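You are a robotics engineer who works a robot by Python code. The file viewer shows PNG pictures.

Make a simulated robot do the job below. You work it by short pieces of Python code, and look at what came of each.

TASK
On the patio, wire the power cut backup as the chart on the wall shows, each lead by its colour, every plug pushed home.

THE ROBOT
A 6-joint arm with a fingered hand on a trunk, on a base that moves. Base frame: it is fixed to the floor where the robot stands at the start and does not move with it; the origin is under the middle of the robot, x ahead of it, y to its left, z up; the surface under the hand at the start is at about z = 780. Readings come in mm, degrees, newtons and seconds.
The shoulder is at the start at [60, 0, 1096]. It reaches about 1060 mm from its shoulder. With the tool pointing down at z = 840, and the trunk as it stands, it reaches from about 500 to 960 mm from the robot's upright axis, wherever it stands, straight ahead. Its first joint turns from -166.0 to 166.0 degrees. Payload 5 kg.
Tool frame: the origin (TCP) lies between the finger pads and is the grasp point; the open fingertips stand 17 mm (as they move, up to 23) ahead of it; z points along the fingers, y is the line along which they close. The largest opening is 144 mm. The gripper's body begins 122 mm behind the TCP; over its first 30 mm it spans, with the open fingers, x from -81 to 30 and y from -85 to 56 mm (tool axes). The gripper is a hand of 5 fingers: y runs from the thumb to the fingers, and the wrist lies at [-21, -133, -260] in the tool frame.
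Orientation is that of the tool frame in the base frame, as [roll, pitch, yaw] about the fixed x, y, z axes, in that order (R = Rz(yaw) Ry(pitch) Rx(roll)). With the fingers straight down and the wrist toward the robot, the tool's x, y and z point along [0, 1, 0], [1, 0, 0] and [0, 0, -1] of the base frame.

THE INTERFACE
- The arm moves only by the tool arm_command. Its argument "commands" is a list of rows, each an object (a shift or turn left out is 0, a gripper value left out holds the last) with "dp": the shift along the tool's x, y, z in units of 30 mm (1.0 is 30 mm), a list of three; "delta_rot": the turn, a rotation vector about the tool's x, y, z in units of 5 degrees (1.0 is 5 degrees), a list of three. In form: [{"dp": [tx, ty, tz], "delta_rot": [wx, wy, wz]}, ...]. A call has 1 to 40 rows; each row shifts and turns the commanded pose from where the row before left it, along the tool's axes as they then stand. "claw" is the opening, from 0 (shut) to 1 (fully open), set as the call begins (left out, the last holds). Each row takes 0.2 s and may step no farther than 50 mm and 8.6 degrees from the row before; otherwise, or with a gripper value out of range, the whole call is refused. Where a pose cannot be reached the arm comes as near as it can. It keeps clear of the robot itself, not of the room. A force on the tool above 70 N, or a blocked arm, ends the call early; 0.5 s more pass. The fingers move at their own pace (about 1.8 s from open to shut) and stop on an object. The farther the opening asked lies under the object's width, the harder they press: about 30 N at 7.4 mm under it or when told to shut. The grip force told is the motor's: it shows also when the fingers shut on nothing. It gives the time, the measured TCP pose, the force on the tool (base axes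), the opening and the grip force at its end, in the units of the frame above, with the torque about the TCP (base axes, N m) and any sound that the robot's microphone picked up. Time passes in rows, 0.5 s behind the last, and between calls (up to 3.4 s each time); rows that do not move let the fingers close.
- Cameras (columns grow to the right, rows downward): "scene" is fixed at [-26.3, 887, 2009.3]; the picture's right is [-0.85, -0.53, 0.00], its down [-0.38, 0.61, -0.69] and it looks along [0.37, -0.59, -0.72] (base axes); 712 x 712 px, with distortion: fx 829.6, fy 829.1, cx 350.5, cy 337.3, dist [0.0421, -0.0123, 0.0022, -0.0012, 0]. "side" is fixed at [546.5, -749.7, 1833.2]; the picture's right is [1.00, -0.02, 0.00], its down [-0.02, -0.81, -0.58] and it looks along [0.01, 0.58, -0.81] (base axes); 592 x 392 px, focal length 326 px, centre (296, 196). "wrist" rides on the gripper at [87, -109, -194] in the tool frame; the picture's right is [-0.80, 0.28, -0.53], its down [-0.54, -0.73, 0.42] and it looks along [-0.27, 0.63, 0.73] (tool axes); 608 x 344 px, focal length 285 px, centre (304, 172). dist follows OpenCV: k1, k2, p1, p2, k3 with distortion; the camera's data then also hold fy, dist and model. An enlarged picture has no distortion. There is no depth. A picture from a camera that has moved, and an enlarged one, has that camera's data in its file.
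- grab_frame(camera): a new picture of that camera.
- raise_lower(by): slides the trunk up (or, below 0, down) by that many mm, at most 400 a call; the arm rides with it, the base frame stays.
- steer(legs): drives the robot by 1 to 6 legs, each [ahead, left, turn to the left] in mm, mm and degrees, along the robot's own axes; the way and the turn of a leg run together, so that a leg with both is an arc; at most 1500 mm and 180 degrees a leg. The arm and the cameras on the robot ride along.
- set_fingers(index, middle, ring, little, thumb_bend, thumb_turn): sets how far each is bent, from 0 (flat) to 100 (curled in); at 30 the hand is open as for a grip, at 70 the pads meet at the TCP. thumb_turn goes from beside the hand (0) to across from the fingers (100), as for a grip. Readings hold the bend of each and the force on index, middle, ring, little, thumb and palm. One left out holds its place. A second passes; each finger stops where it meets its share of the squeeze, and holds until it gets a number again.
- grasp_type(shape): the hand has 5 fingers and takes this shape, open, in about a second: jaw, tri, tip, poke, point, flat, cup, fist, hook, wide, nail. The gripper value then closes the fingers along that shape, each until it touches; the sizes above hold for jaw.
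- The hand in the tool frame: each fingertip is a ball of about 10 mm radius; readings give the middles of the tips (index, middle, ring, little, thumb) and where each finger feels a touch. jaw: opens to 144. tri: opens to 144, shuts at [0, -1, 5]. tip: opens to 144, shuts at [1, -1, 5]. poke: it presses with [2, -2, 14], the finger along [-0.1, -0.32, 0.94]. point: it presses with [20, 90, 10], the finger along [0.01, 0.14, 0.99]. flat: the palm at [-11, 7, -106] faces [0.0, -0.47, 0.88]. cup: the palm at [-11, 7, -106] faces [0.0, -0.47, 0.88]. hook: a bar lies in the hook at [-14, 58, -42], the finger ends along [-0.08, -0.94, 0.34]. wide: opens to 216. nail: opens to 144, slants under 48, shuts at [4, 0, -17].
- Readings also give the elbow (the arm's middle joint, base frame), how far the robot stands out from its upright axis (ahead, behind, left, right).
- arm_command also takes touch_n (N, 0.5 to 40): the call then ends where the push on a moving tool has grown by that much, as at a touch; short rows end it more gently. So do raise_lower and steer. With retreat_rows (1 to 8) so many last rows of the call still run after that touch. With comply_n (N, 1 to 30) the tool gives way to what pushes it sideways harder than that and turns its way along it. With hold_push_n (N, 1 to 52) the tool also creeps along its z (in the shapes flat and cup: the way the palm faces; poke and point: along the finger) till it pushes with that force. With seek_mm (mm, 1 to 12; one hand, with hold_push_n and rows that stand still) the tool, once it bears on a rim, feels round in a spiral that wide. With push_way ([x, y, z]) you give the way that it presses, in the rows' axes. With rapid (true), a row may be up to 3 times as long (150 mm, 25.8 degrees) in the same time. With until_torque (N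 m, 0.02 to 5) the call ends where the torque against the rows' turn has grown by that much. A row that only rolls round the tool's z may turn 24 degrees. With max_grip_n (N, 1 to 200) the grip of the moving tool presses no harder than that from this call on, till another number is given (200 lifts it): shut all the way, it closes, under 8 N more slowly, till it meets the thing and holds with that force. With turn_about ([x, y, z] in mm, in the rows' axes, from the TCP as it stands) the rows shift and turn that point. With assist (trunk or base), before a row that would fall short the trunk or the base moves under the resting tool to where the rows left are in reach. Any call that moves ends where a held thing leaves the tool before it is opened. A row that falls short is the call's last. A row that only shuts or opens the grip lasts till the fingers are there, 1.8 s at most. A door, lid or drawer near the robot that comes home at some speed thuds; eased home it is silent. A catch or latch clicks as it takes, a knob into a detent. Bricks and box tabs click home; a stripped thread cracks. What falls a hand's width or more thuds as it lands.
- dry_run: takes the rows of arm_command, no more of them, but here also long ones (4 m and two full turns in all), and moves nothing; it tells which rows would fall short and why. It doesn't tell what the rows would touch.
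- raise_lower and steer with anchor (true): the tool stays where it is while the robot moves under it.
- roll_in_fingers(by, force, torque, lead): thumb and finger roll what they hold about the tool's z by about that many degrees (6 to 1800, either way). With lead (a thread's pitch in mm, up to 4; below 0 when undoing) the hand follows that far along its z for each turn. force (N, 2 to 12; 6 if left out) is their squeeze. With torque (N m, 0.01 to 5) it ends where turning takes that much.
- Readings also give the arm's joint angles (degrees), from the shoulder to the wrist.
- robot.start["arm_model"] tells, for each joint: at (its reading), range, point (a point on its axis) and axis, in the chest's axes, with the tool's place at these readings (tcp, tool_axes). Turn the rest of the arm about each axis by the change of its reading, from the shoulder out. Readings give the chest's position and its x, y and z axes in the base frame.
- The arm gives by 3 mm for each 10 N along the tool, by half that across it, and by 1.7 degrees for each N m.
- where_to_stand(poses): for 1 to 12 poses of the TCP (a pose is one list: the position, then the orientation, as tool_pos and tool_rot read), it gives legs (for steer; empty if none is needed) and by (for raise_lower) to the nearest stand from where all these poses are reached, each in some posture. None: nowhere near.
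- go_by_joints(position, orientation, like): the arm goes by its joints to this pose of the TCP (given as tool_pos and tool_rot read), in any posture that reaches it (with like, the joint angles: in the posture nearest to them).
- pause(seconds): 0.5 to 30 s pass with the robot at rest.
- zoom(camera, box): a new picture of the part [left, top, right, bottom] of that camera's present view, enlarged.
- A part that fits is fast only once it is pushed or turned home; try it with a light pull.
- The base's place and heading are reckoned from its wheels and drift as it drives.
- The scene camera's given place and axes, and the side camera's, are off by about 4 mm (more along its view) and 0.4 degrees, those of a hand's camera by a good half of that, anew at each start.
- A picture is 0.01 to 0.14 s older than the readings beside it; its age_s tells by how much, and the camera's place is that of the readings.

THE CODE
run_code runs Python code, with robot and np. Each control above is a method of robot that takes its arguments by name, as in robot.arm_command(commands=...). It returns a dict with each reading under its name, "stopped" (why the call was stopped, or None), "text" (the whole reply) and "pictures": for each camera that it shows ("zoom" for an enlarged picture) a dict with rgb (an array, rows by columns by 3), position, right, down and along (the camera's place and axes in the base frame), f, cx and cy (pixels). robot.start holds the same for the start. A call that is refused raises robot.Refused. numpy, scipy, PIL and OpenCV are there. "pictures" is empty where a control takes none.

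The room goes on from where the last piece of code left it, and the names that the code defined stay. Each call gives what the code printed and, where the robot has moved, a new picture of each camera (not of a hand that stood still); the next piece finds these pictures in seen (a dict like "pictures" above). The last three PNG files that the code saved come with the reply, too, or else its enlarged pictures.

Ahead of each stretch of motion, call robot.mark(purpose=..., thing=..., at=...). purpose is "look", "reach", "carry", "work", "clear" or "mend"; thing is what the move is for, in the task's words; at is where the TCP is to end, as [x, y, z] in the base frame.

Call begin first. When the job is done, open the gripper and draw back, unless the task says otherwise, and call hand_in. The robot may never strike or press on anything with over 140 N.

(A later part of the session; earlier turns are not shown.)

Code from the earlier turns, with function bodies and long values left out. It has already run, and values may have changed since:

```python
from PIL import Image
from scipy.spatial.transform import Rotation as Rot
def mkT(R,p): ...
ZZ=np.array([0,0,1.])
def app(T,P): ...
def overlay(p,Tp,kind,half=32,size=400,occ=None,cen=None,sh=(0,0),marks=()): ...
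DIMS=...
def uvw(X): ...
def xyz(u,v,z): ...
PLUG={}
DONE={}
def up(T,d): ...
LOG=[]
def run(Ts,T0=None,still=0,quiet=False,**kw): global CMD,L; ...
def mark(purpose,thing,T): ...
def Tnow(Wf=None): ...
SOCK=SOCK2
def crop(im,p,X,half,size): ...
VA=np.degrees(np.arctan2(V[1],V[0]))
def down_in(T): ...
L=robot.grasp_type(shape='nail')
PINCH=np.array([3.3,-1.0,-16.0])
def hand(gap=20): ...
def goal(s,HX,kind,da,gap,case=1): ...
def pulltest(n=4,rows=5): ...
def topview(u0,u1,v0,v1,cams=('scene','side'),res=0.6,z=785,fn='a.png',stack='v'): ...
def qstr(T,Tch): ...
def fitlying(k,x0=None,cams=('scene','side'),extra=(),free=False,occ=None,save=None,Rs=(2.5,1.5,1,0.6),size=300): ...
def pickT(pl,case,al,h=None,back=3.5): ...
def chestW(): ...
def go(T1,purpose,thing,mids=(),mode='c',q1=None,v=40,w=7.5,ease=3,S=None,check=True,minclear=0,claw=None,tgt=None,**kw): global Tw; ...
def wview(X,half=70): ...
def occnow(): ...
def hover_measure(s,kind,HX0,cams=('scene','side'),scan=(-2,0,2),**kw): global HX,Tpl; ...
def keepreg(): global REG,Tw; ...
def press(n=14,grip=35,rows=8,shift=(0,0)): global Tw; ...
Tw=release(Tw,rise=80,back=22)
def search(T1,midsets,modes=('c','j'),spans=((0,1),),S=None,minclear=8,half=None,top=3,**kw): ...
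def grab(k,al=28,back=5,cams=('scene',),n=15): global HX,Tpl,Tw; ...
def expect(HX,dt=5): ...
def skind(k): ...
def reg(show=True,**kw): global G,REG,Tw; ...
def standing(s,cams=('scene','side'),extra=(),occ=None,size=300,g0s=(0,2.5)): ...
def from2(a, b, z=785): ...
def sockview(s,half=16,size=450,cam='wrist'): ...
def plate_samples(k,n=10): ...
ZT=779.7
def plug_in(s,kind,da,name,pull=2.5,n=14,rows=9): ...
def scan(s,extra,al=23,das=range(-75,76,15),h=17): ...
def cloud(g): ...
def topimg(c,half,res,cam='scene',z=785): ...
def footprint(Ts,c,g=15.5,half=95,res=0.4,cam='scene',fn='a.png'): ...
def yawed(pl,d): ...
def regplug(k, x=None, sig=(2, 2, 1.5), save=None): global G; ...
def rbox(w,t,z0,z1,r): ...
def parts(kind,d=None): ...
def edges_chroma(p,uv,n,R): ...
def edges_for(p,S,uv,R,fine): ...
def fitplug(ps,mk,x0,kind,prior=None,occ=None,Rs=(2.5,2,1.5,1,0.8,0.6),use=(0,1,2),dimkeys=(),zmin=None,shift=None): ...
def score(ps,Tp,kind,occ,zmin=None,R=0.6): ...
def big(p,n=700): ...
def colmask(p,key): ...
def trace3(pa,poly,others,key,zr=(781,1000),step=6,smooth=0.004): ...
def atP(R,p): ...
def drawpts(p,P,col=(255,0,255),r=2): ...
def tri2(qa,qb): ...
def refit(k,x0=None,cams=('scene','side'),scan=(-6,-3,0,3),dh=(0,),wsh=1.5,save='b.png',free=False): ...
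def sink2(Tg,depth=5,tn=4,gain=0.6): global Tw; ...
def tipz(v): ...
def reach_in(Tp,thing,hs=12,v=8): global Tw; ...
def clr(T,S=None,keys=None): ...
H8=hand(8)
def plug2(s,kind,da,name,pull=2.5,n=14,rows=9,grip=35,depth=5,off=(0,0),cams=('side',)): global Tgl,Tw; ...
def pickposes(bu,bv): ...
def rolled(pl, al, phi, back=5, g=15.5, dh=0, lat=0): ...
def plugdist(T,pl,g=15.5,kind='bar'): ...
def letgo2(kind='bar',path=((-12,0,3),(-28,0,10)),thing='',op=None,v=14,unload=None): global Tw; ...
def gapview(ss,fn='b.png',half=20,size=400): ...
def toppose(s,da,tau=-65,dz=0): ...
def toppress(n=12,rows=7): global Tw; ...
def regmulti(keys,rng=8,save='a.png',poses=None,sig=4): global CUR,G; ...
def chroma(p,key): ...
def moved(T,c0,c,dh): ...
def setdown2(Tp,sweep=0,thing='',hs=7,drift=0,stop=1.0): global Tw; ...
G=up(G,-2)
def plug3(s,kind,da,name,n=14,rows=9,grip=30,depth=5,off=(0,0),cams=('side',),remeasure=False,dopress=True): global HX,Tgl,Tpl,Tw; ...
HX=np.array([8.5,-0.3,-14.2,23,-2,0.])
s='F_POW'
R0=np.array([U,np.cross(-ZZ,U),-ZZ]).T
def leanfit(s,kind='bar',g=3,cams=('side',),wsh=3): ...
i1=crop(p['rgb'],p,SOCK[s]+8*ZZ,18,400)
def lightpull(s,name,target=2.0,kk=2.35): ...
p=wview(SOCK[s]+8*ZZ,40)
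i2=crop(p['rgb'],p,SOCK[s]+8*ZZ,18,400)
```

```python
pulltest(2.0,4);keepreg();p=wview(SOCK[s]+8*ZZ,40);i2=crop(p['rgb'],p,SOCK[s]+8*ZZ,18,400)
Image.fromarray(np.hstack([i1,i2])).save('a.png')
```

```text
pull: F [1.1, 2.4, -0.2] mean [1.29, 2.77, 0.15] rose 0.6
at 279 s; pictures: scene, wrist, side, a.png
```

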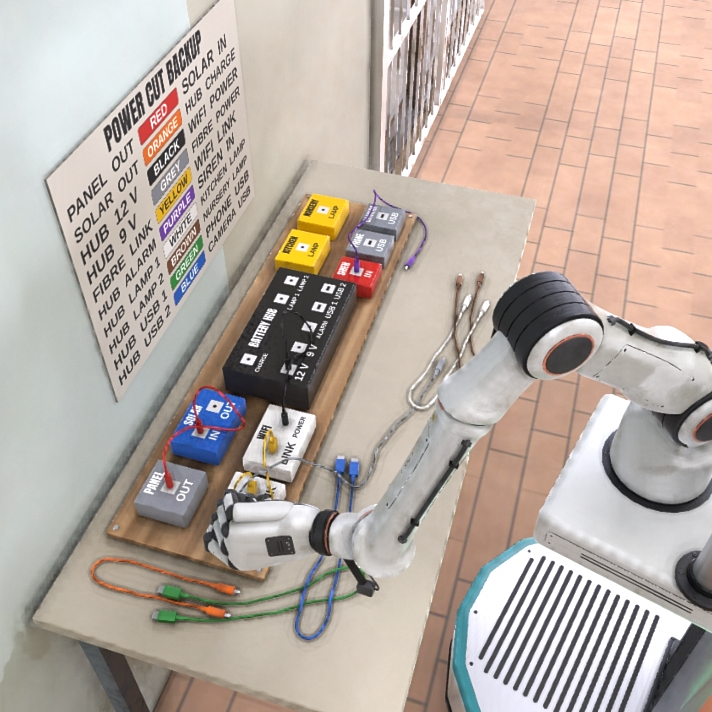

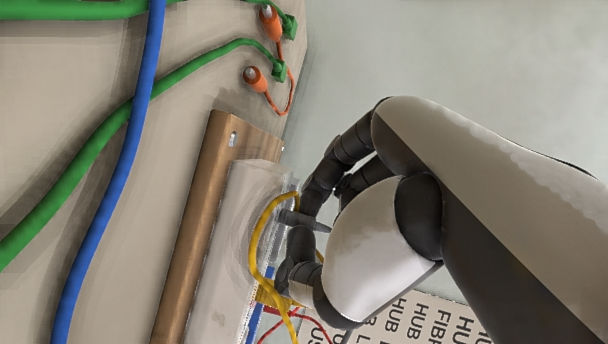

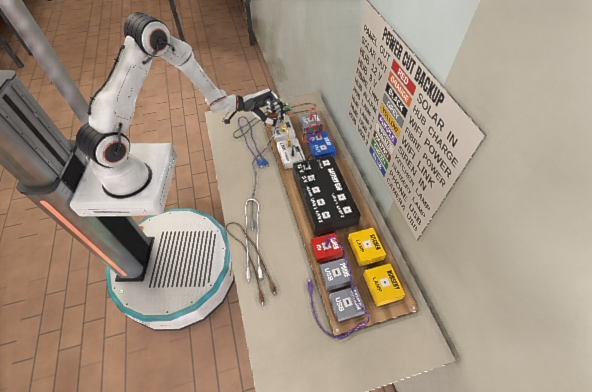

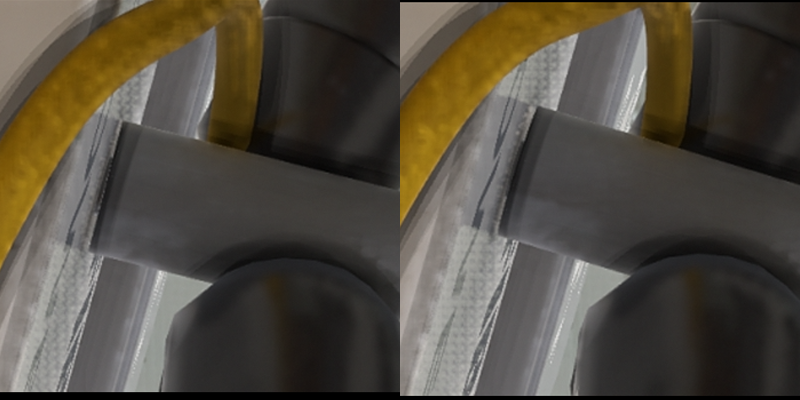

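```python
DONE['F_POW']='gy1'
letgo2('bar',path=((-12,0,3),(-30,0,20),(-46,0,52)),thing='grey plug in FIBRE POWER',op=15,v=20,unload=0)
reg();Image.fromarray(np.hstack([standing('F_POW',size=240,occ=occnow())])).save('b.png')
CUR='br';xx,im=fitlying('br1',Rs=(3,2,1,0.6));PLUG['br1']=xx[:4];xx,im=fitlying('br2',Rs=(3,2,1,0.6));PLUG['br2']=xx[:4]
CUR=None
for k_ in('wh1','wh2'): xx,im=fitlying(k_,Rs=(3,2,1,0.6));PLUG[k_]=xx[:4]
Tp=pickT(PLUG['br1'],1,27,back=5);Th=up(Tp,24);y=Tp[:3,1]
for sw,h in((0,13),(0,7),(13,6.6),(22,3.9),(26,2.1),(26,0),(24,0)): 
    T=up(Tp,-y*sw+h*ZZ);print(sw,h,[plugdist(T,PLUG[k_]) for k_ in('br2','wh1','wh2')],end='; ')
print()
k=search(Th,[[xyz(-150,440,950),xyz(150,400,930),xyz(400,375,875)]],modes=('j',),S=hand(15),minclear=5,lift=(0,0,0),pre=(0,0,15),half=1)
topview(-320,560,250,640,res=0.7,cams=('scene',),fn='a.png')
```

```text
t282.0 pinch[459.2 394.4 901.4] psi/tau[ 62.5 -65.6] F[0.0, 0.2, -0.3] Tq[0.04, 0.0, 0.0] gap15.8 grip0.1 ff[0.1, 0.0, 0.0, 0.0, 0.1] tips[[3.3, 19.6, -14.5], [2.7, -19.3, -17.4]] q[ -58   35  118 -142   64   67] err[-2.8  5.   4.7] [0.  0.1 0.3]  {"joints allow a turn about the tool's z of": [190.0, -40.0]}
pnp [ 0.79  0.55 -0.55 -0.06 -0.12 -0.  ] sd [0.45 0.1  0.14] PANEL:0.4 F_POW:0.8 SOL_IN:0.6 F_LINK:0.8 
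F_POW gap 2.9 lean [-0.8  0.1] [(100, 0.78)]
br1 [ 481.51 -381.12  784.88  -69.53   -0.01   -0.  ] uv [489.96 370.19 784.88] ang 6 [(101, 0.97), (139, 1.0)]
br2 [ 445.39 -412.93  784.83  -75.24    0.01    0.  ] uv [511.66 327.22 784.83] ang 0 [(101, 0.95), (143, 0.95)]
wh1 [ 438.03 -331.04  784.93  -80.67    0.15    0.  ] uv [430.56 340.7  784.93] ang -5 [(103, 0.95), (134, 0.96)]
wh2 [ 398.53 -334.87  785.07  -84.41   -0.03   -0.  ] uv [424.33 301.5  785.07] ang -9 [(106, 0.89), (137, 0.96)]
0 13 [np.float64(7.2), np.float64(9.1), np.float64(21.0)]; 0 7 [np.float64(1.2), np.float64(3.4), np.float64(17.2)]; 13 6.6 [np.float64(5.5), np.float64(2.2), np.float64(27.8)]; 22 3.9 [np.float64(10.9), np.float64(2.2), np.float64(33.8)]; 26 2.1 [np.float64(13.9), np.float64(3.1), np.float64(36.0)]; 26 0 [np.float64(13.3), np.float64(1.6), np.float64(35.2)]; 24 0 [np.float64(11.3), np.float64(0.2), np.float64(33.6)]; 
869 mids 0 j  {'ok': True, 'q': [17, 52, 83, -68, 85, 151], 'marg': 4, 'jump': 2, 'clear': (27.9, 'TABLE', (-62, 24, -57)), 'arm': 146, 'selfc': 124, 'rot': 220, 'jt': 413, 'mid': (68.1, 'relief F_POW')}
-259,545,898 ψ62 τ-65 e3 | -195,463,941 ψ53 τ-58 e9 | -97,429,948 ψ29 τ-46 e18 | 48,410,939 ψ-14 τ-27 e24 | 177,396,926 ψ-60 τ-6 e24 | 317,382,899 ψ-110 τ13 e17 | 423,373,866 ψ-142 τ23 e7 | 484,369,814 ψ-159 τ27 e0
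at 282 s; pictures: scene, wrist, side, b.png, a.png
```

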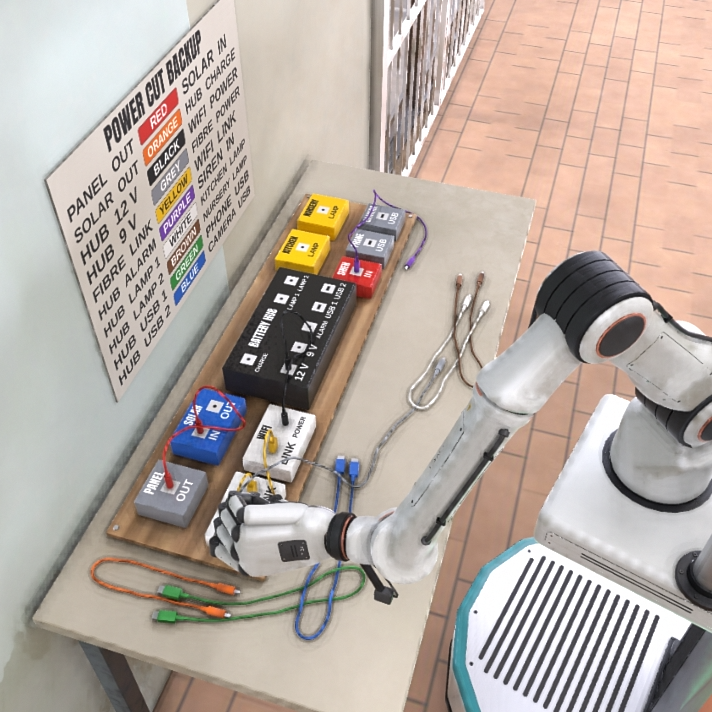

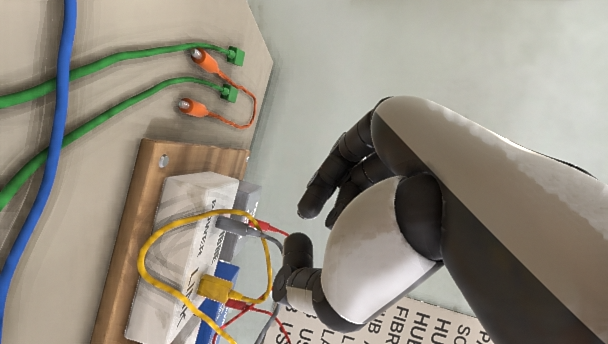

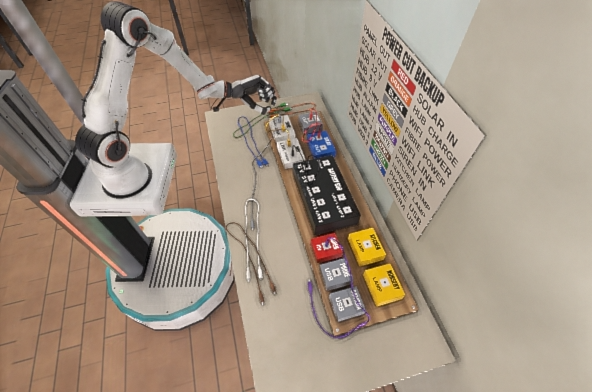

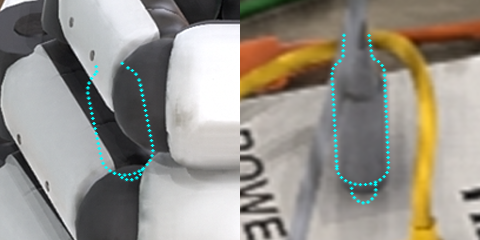

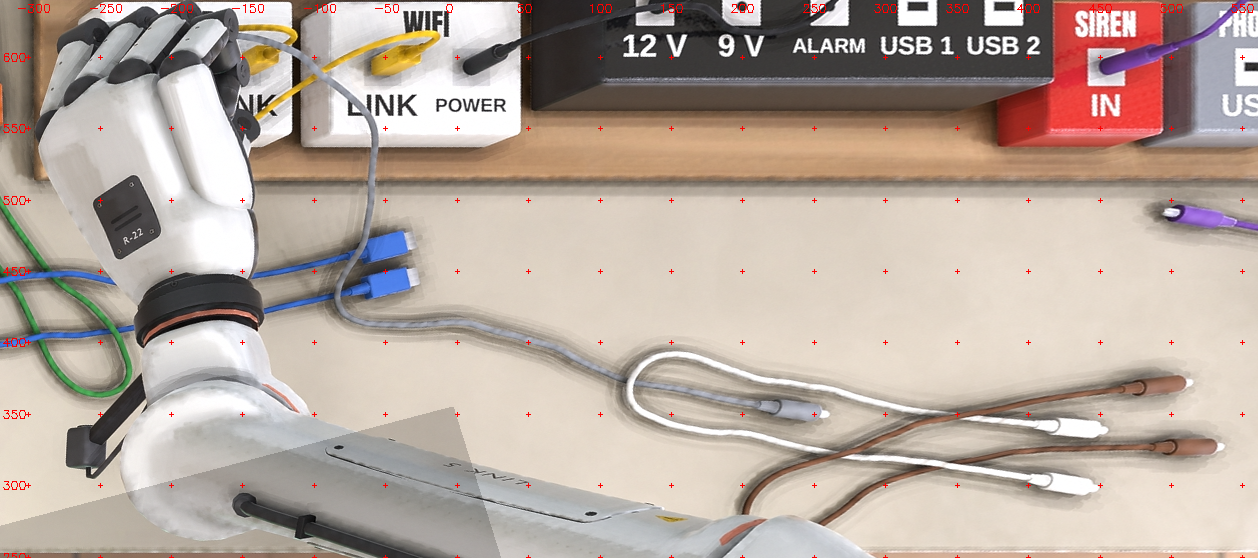

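```python
ims=[]
for s_ in('F_POW','F_LINK','PANEL','SOL_IN'):
    p=wview(SOCK[s_]+8*ZZ,30);d=DIMS[skind(s_)];Tp_=mkT(R0,SOCK[s_]+ZZ*d['L']/2)
    ims.append(np.vstack([crop(p['rgb'],p,SOCK[s_]+12*ZZ,22,340),overlay(p,Tp_,skind(s_),size=340,half=22)]))
Image.fromarray(np.hstack(ims)).save('a.png')
```

```text
at 282 s; pictures: a.png
```

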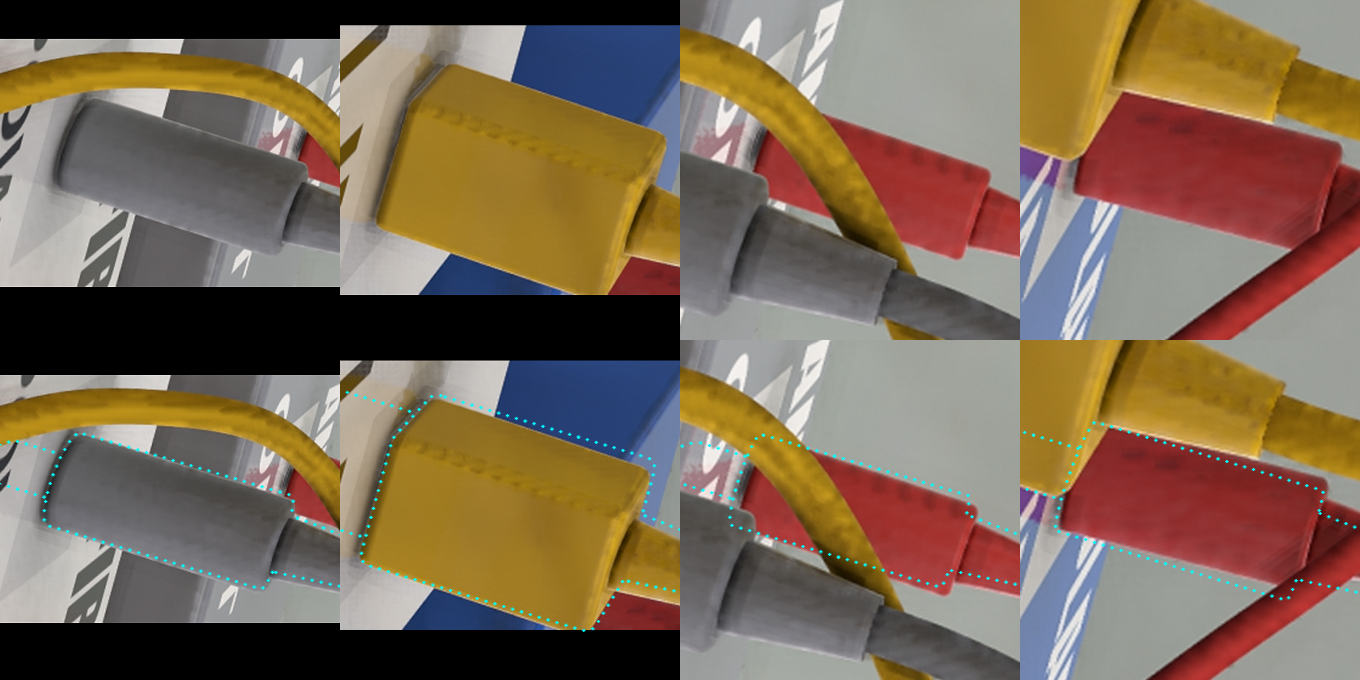

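```python
go(Th,'reach','brown plug for HUB LAMP 2',S=hand(15),v=42,w=8,ease=4,tgt=Tp,**k)
def setoff(off):
    global G
    T=Tnow();G=mkT(np.eye(3),[0,0,0]);G[:3,:3]=Rot.from_rotvec([0,0,0]).as_matrix();G=up(G,np.array(off,float));keepreg()
print(app(G@Tnow(),PINCH)-app(Tnow(),PINCH),np.degrees(Rot.from_matrix(G[:3,:3]).as_rotvec()))
G=up(G,np.array([5,-7,0])-(app(G@Tnow(),PINCH)-app(Tnow(),PINCH)));keepreg()
regmulti(['br1','br2','wh1','wh2'],rng=6);print(uvw(app(Tw,PINCH)),uvw(app(Th,PINCH)))
```

```text
32 {'ok': True, 'q': [17, 52, 83, -68, 85, 151], 'marg': 4, 'jump': 2, 'clear': (27.9, 'TABLE', (-62, 24, -57)), 'arm': 133, 'selfc': 123, 'rot': 220, 'jt': 413, 'mid': (57.5, 'relief F_POW')}
t288.7 pinch[ 479.  -370.7  817.6] psi/tau[-159.1   26.9] F[0.4, 1.0, 0.3] Tq[0.0, 0.02, 0.0] gap15.8 grip0.1 ff[0.1, 0.0, 0.0, 0.0, 0.0] tips[[3.3, 19.6, -14.5], [2.7, -19.3, -17.4]] q[ 17  52  83 -68  85 151] err[-0.8  5.7  2.8] [-0.   0.3  0.4]  {"joints allow a turn about the tool's z of": [50.0, -120.0]}
[ 0.84 -6.62 -2.59] [-0.07 -0.13 -0.28]
br1 [ 1.6 -1.3] [(80, 0.93)]; br2 [ 1.6 -1.3] [(88, 0.91)]; 
regmulti [-1.82  0.49  0.79 -0.    0.    0.  ] res [ 0.1 -0.  -0.  -0. ] offset [ 3.18 -6.51  0.79]
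[486.29 371.31 817.87] [484.99 369.67 814.71]
at 289 s; pictures: scene, wrist, side, a.png
```

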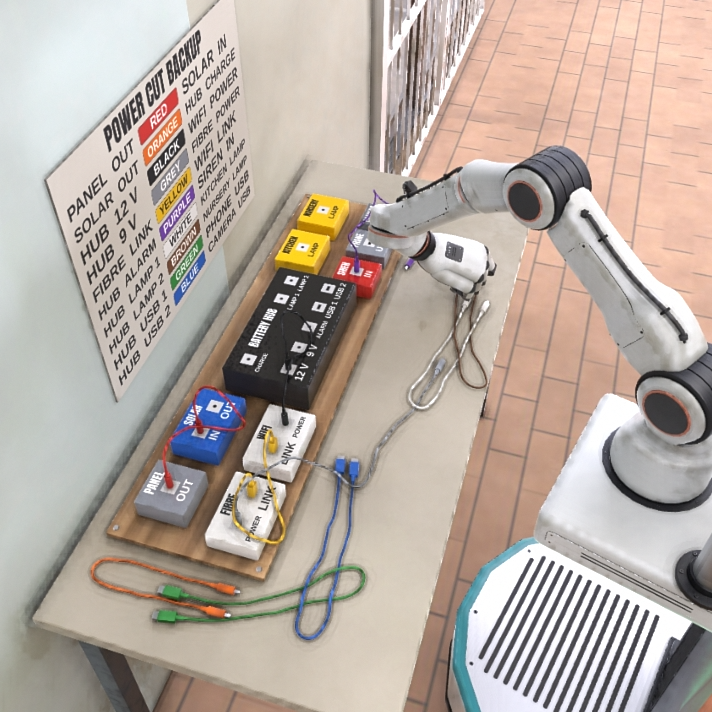

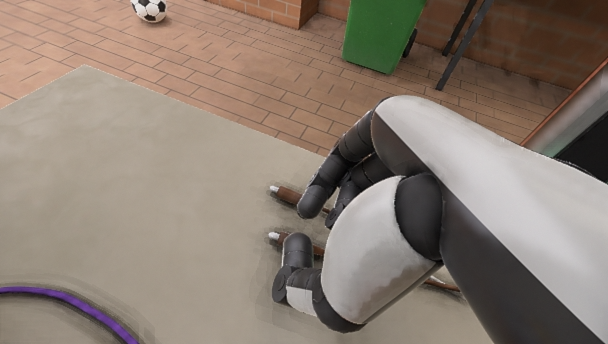

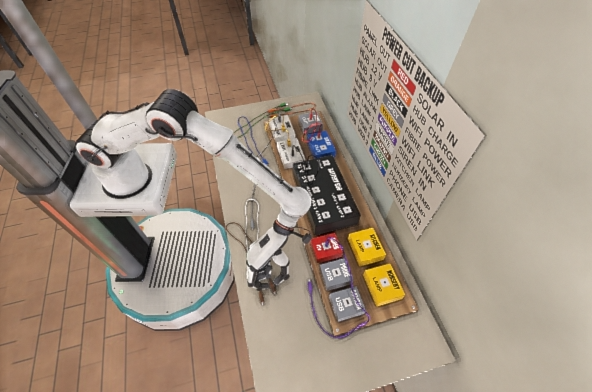

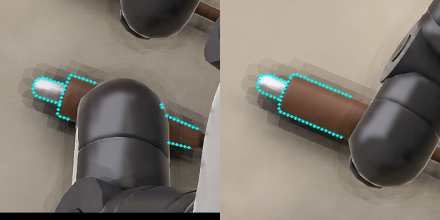

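```python
CUR='br';Tp=pickT(PLUG['br1'],1,27.5,back=5)
setdown2(Tp,28,'brown plug for HUB LAMP 2',drift=1.5)
grab('br1',al=27.5,cams=('side',))
print(L['fingertips'][0],L['fingertips'][4],L.get('touch'))
```

```text
set: F [0.3, 0.2, 1.0] None 
down: dz 0.7 [-1.3, 0.6, 3.9] [[-1.9, 11.9, -7.4], None, None, None, [-3.1, -20.2, -6.8]] (True, False)
held [ 5.5   2.73 -8.75 27.87 -7.7   0.  ] back 4.8 [(132, 0.97), (124, 0.77)] [[-0.0, 0.0], [-0.0, -0.1]]
t293.7 pinch[ 503.8 -359.5  790.4] psi/tau[-159.1   27.3] F[-0.2, -0.2, 3.3] Tq[0.08, -0.01, -0.01] gap6.1 grip12.0 ff[5.5, 0.1, 0.0, 0.0, 6.4] tips[[5.3, 12.0, -16.0], [4.0, -14.8, -18.3]] q[ 15  57  77 -68  86 152] err[-1.7  6.2 -1. ] [0.1 0.2 0.1]  {'mean force': [0.51, -0.15, 2.6], 'touch': [[3.6, 4.9, -13.8], None, None, None, [3.3, -7.2, -12.5]], "joints allow a turn about the tool's z of": [50.0, -120.0]}
held [ 6.12 -1.01 -8.85 27.76 -4.61  0.  ] back 5.8 [(99, 0.95), (97, 0.8)] [[-0.0, 0.0], [-0.0, -0.1]]
[5.3, 12.0, -16.0] [4.0, -14.8, -18.3] [[3.6, 4.9, -13.8], None, None, None, [3.3, -7.2, -12.5]]
at 294 s; pictures: scene, wrist, side, a.png
```

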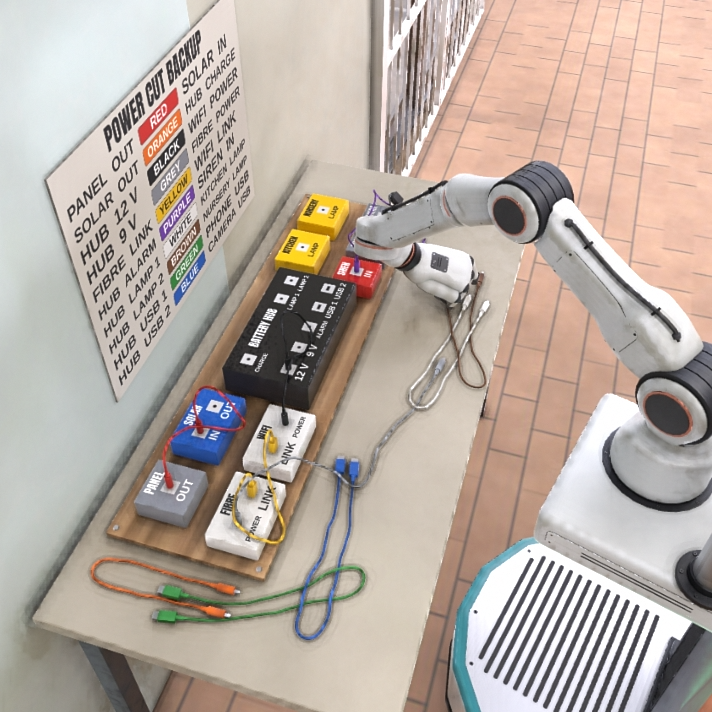

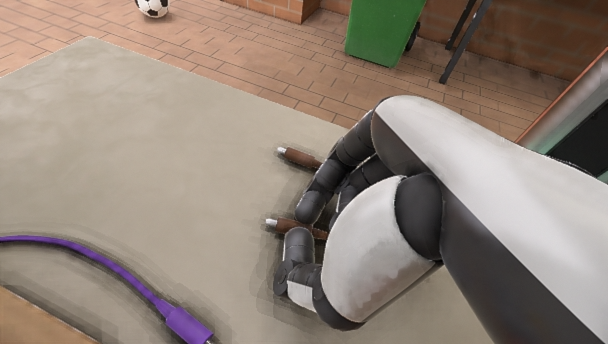

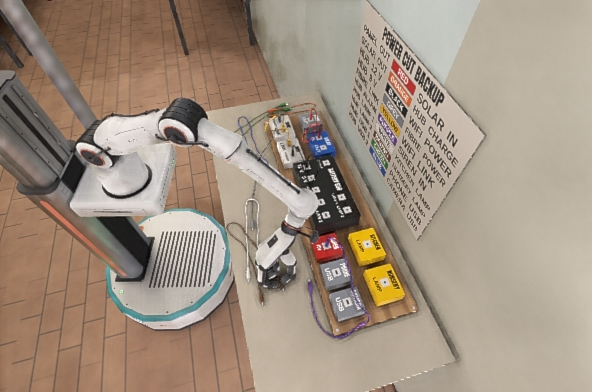

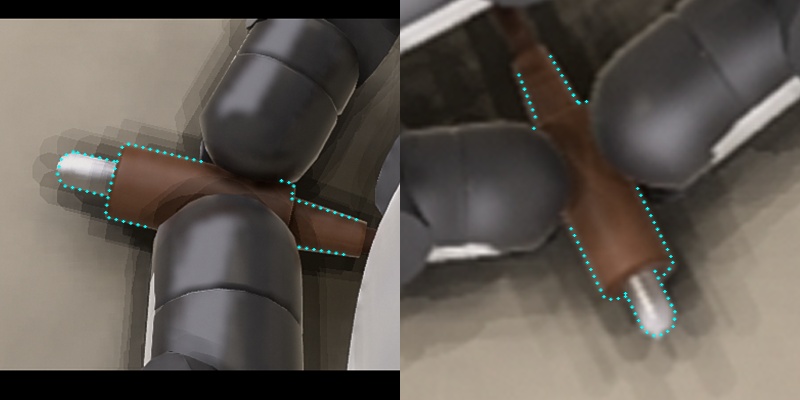

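```python
G=up(G,ZT+11-app(Tw,PINCH)[2]);keepreg();HXp=expect(HX,6);HXp[2]=-6.3;HXp[4]=-2
for da in(-15,0,15):
    Tg=goal('LAMP2',HXp,'bar',da,19);print(da,clr(goal('LAMP2',HXp,'bar',da,-9),H8)[:3],qstr(Tg,chestW()))
Tg=goal('LAMP2',HXp,'bar',0,19)
k=search(Tg,[[xyz(440,450,880),xyz(340,600,935)],[xyz(420,440,885),xyz(330,590,935)]],spans=((0,1),(0,0.85)),S=H8,minclear=-2,lift=(0,0,22),pre=(0,0,14),half=1)
ok=go(up(Tg,3),'carry','brown plug to HUB LAMP 2',S=H8,minclear=-2,v=30,w=6.5,ease=4,**k)
G=up(G,-3)
reg(rng=8);e=hover_measure('LAMP2','bar',HXp)
```

```text
-15 [(6.9, 'HUB'), (49.0, 'KITCHEN'), (51.1, 'SIREN')] [23, 51, 87, 80, 70, 129] / [23, 51, 87, -61, -70, -12] self136 arm151
0 [(6.9, 'HUB'), (44.2, 'SIREN'), (44.4, 'KITCHEN')] [26, 59, 71, 59, 86, 133] / [26, 59, 71, -71, -86, 3] self121 arm147
15 [(6.9, 'HUB'), (17.2, 'PHONE'), (23.5, 'SIREN')] [27, 72, 45, 39, 107, 133] / [27, 72, 45, -73, -107, 21] self100 arm136
490 mids 0 j  {'ok': True, 'q': [26, 59, 71, 59, 86, 133], 'marg': 20, 'jump': 3, 'clear': (-1.0, 'TABLE', (3, 12, -15)), 'arm': 96, 'selfc': 122, 'rot': 130, 'jt': 206, 'mid': (40.0, 'TABLE')}
491 mids 1 j  {'ok': True, 'q': [26, 59, 71, 59, 86, 133], 'marg': 20, 'jump': 3, 'clear': (-1.0, 'TABLE', (3, 12, -15)), 'arm': 96, 'selfc': 122, 'rot': 129, 'jt': 209, 'mid': (41.0, 'TABLE')}
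5888 mids 1 c (0, 1) {'ok': False, 'q': [21, 74, 23, -86, 176, 84], 'marg': -12, 'jump': 13, 'clear': (-1.0, 'TABLE', (3, 12, -15)), 'arm': 96, 'selfc': 47, 'rot': 137, 'jt': 270, 'mid': (44.9, 'TABLE')}
480,397,790 ψ-159 τ27 e0 | 477,401,827 ψ-162 τ25 e-3 | 451,434,867 ψ-174 τ17 e-16 | 415,482,899 ψ162 τ-6 e-28 | 376,538,923 ψ138 τ-35 e-27 | 339,600,934 ψ118 τ-55 e-15 | 316,661,927 ψ108 τ-65 e-4 | 310,681,902 ψ104 τ-68 e1
25 {'ok': True, 'q': [26, 59, 71, 58, 86, 133], 'marg': 20, 'jump': 2, 'clear': (-1.0, 'TABLE', (3, 12, -15)), 'arm': 96, 'selfc': 122, 'rot': 130, 'jt': 206, 'mid': (39.7, 'TABLE')}
t299.2 pinch[ 735.5 -123.5  903.3] psi/tau[104.7 -68.3] F[0.5, 0.3, -0.3] Tq[-0.02, -0.01, -0.01] gap2.9 grip6.6 ff[6.8, 0.0, 0.0, 0.0, 5.7] tips[[4.8, 11.5, -15.8], [3.0, -14.1, -18.1]] q[ 26  59  71  59  86 132] err[-2.2  5.5 -2.5] [-0.  -0.1  0.2]  {'touch': [[2.3, 3.7, -10.9], None, None, None, [4.7, -5.6, -10.5]], "joints allow a turn about the tool's z of": [100.0, -110.0]}
pnp [-1.29 -0.86 -1.14  0.02  0.07 -0.1 ] sd [0.04 0.04 0.02] 9V:0.8 ALARM:0.7 USB1:1.0 USB2:1.0 LAMP1:1.0 LAMP2:1.0 SIREN:0.5 
pnp [-0.   -0.   -0.01  0.    0.01  0.  ] sd [0.04 0.04 0.02] 9V:0.7 ALARM:0.7 USB1:1.0 USB2:1.0 LAMP1:1.0 LAMP2:1.0 SIREN:0.5 
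held [ 5.42 -0.56 -7.03 24.6  -4.64 -0.  ] back 5.6 [(99, 0.97), (16, 0.0), (35, 0.71)] [[0.0, -0.0], [0.0, -0.0], [0.1, 0.1]]
tip-socket (u,v,z) [ 2.35 -0.65 17.4 ] lean(u,v) deg [2.6 3. ] yaw -0.4
at 299 s; pictures: scene, wrist, side, a.png
```

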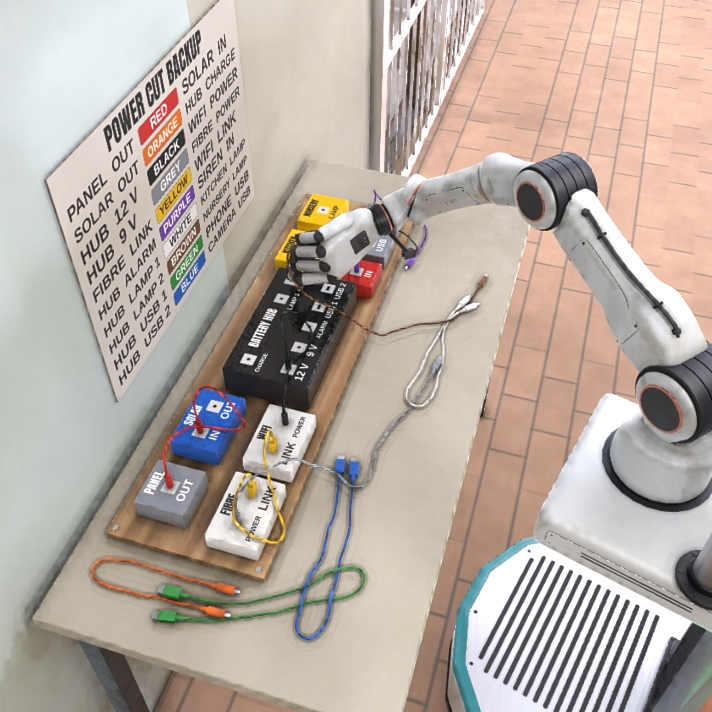

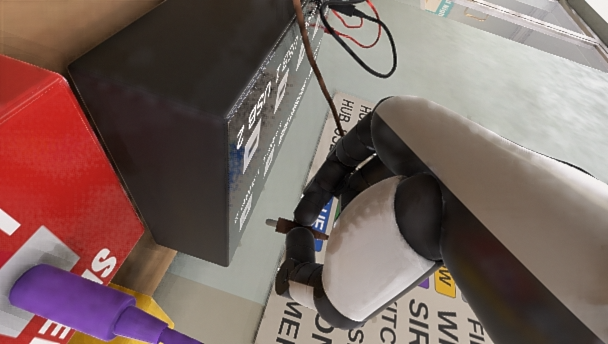

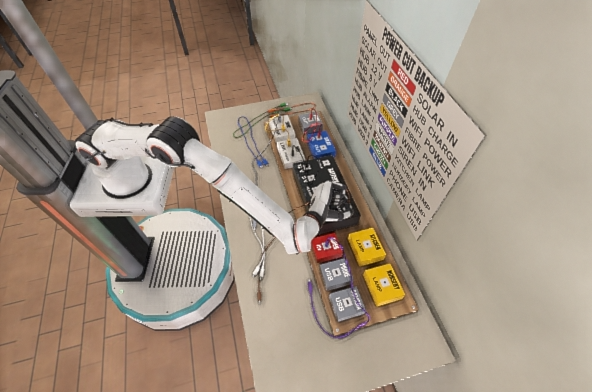

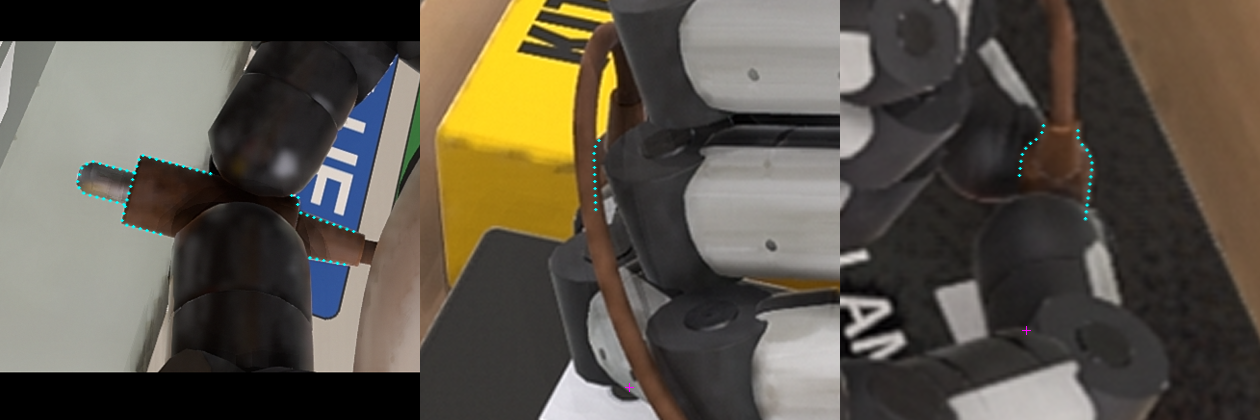

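```python
s='LAMP2';h=plug3(s,'bar',0,('brown','HUB LAMP 2'),grip=35,rows=10)
```

```text
seated clearance [(7.5, 'HUB'), (43.6, 'KITCHEN'), (46.0, 'relief SIREN'), (46.3, 'SIREN')]
pnp [-0.03 -0.15 -0.83  0.03 -0.02 -0.03] sd [0.06 0.05 0.02] ALARM:0.7 USB1:1.0 USB2:1.0 LAMP1:1.0 LAMP2:1.0 SIREN:0.5 
at 3.5: reading [0.08 0.26 4.69] camera [0.22 0.19 3.86] [-0.4, 0.4, -0.8]
entered: tool vs rim pose [-0.38  0.47 -4.25] F(u,v,z) [-0.31  0.39  2.5 ]  
press: sank 7.1 F [-1.2, -0.9, 12.9] mean [-0.59, -0.87, 9.35] grip 30.2 [[1.1, 4.1, -9.6], None, None, None, [2.9, -5.9, -9.0]] heard: snap
at 305 s; pictures: scene, wrist, side, b.png
```

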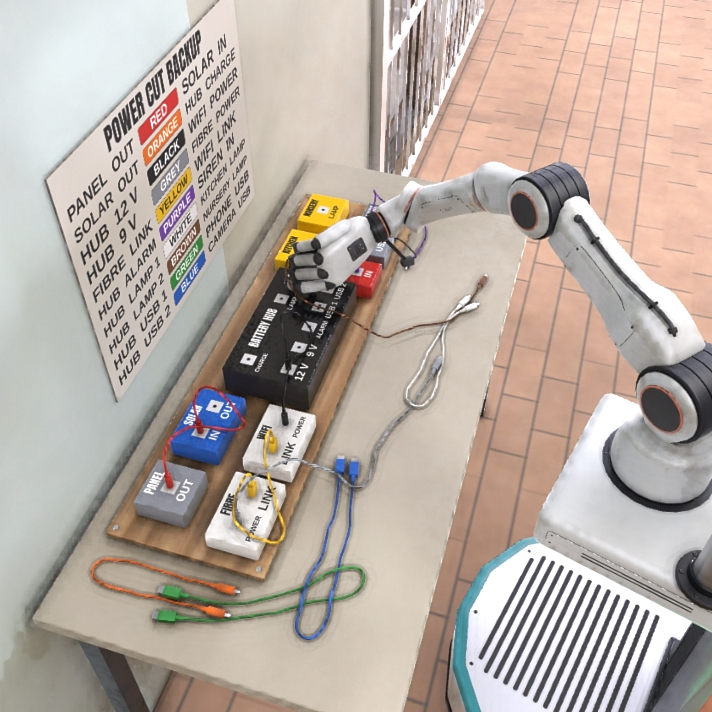

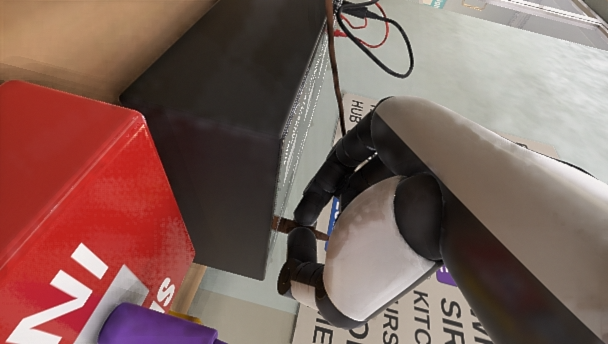

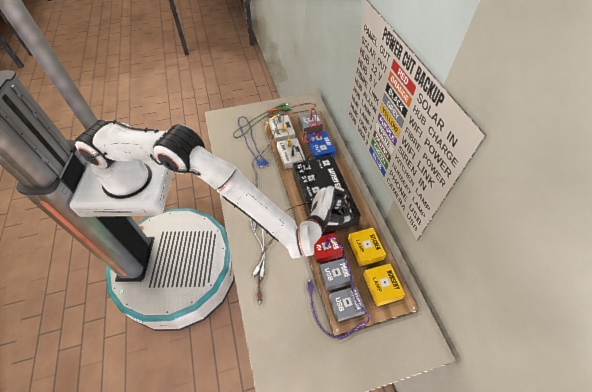

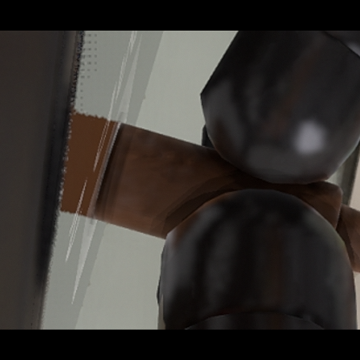

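```python
def lightpull(s,name,n=1.0,rows=3,fn='b.png'):
    p=wview(SOCK[s]+8*ZZ,40);i1=crop(p['rgb'],p,SOCK[s]+8*ZZ,18,340)
    mark('work','light pull on the %s plug'%name,Tw);pulltest(n,rows);keepreg()
    p=wview(SOCK[s]+8*ZZ,40);i2=crop(p['rgb'],p,SOCK[s]+8*ZZ,18,340);Image.fromarray(np.hstack([i1,i2])).save(fn)
lightpull(s,'brown');DONE['LAMP2']='br1'
topview(100,560,260,520,res=0.35,cams=('scene','side'))
```

```text
pull: F [-0.5, -2.1, -8.4] mean [0.34, -1.46, -1.31] rose 3.3
at 306 s; pictures: scene, wrist, side, b.png, a.png
```

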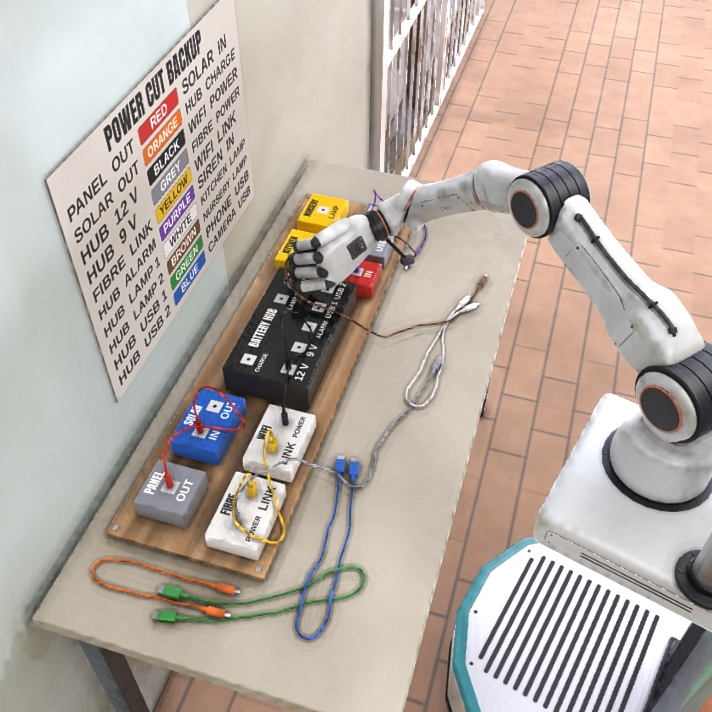

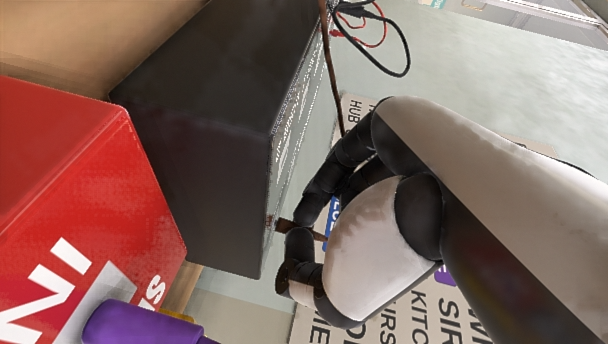

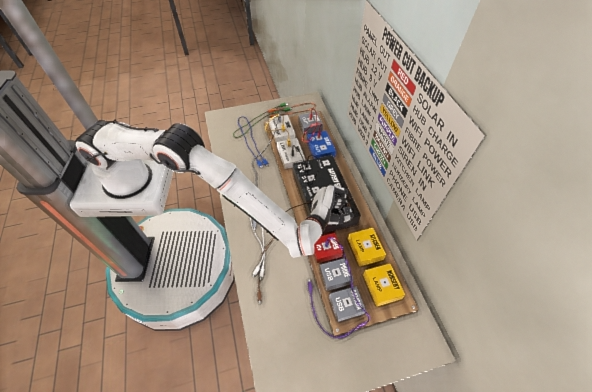

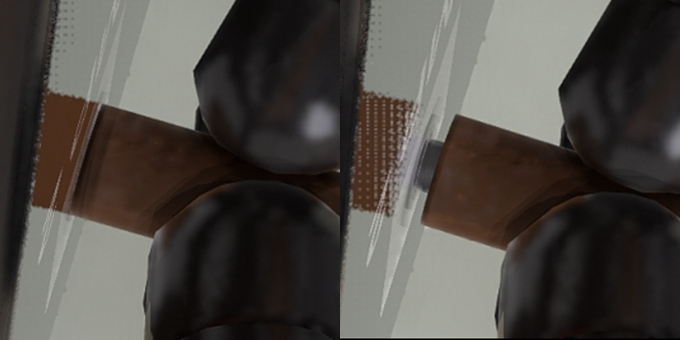

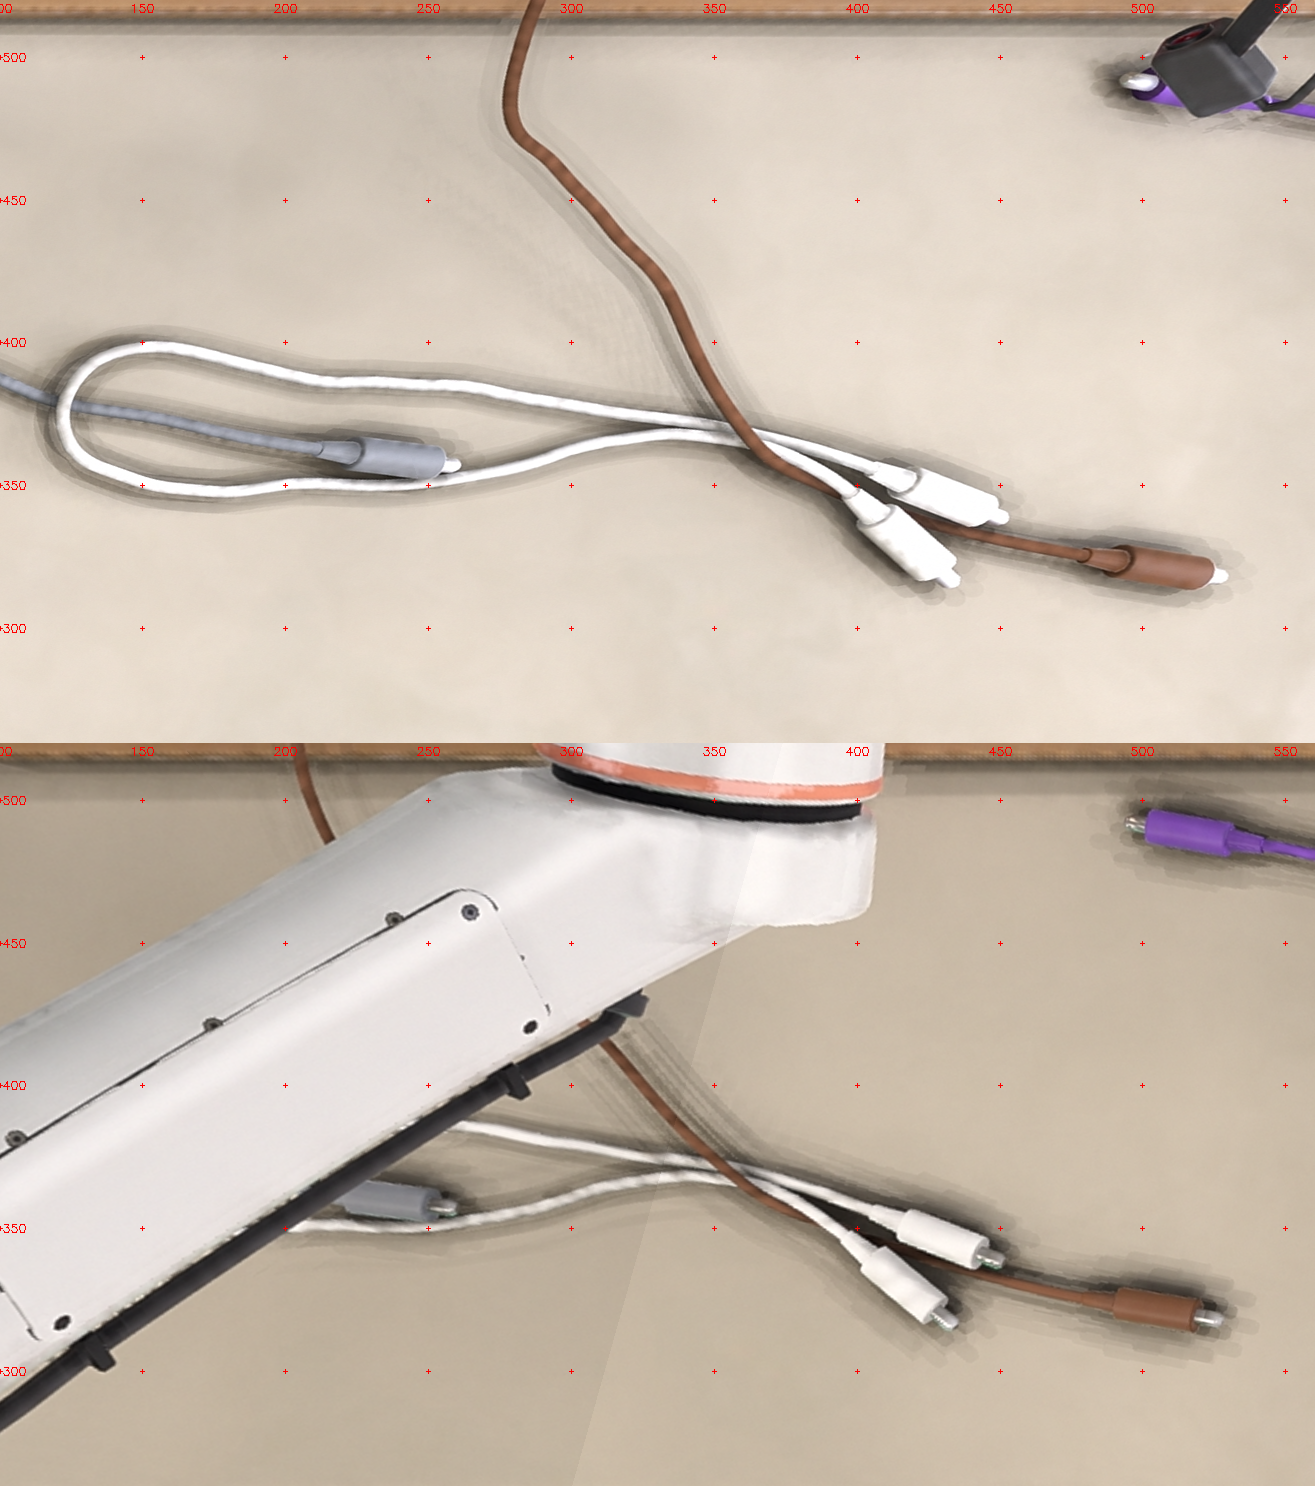

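```python
mark('work','brown plug into HUB LAMP 2',up(Tw,-2.3))
run([up(Tw,-4)]*6,T0=Tw,hold_push_n=11,push_way=down_in(Tw),quiet=True);keepreg();print(L['force'],L.get('mean force'),L.get('heard',''))
p=wview(SOCK[s]+8*ZZ,40);i1=crop(p['rgb'],p,SOCK[s]+8*ZZ,18,340)
CUR='wh'
xx,im1=fitlying('wh1',x0=[*xyz(435,346,785),-17+VA-90],Rs=(3,2,1,0.6),free=True);PLUG['wh1']=xx[:4]
xx,im2=fitlying('wh2',x0=[*xyz(419,329,785),-37+VA-90],Rs=(3,2,1,0.6),free=True);PLUG['wh2']=xx[:4]
Image.fromarray(np.hstack([im1,im2])).save('a.png');Image.fromarray(i1).save('b.png')
for l in LOG:
    if l.get('shape')=='nail' and l['finger_gap']>25: print(l['finger_gap'],l['fingertips'][0],l['fingertips'][4],l['bend'])
```

```text
[-1.2, 0.4, 10.5] [-1.84, -0.04, 11.2] 
wh1 [ 443.43 -329.04  784.74  -96.56    0.55    0.  ] uv [429.99 346.43 784.74] ang -21 [(113, 0.89), (138, 0.94)]
wh2 [ 424.58 -320.23  785.31 -115.57   -1.42   -0.  ] uv [416.71 330.4  785.31] ang -40 [(124, 0.91), (140, 0.87)]
28.4 [2.8, 22.2, -14.4] [3.0, -26.2, -17.1] [72.0, 93.0, 95.0, 96.0, 50.0, 100.0]
at 307 s; pictures: scene, wrist, side, a.png, b.png
```

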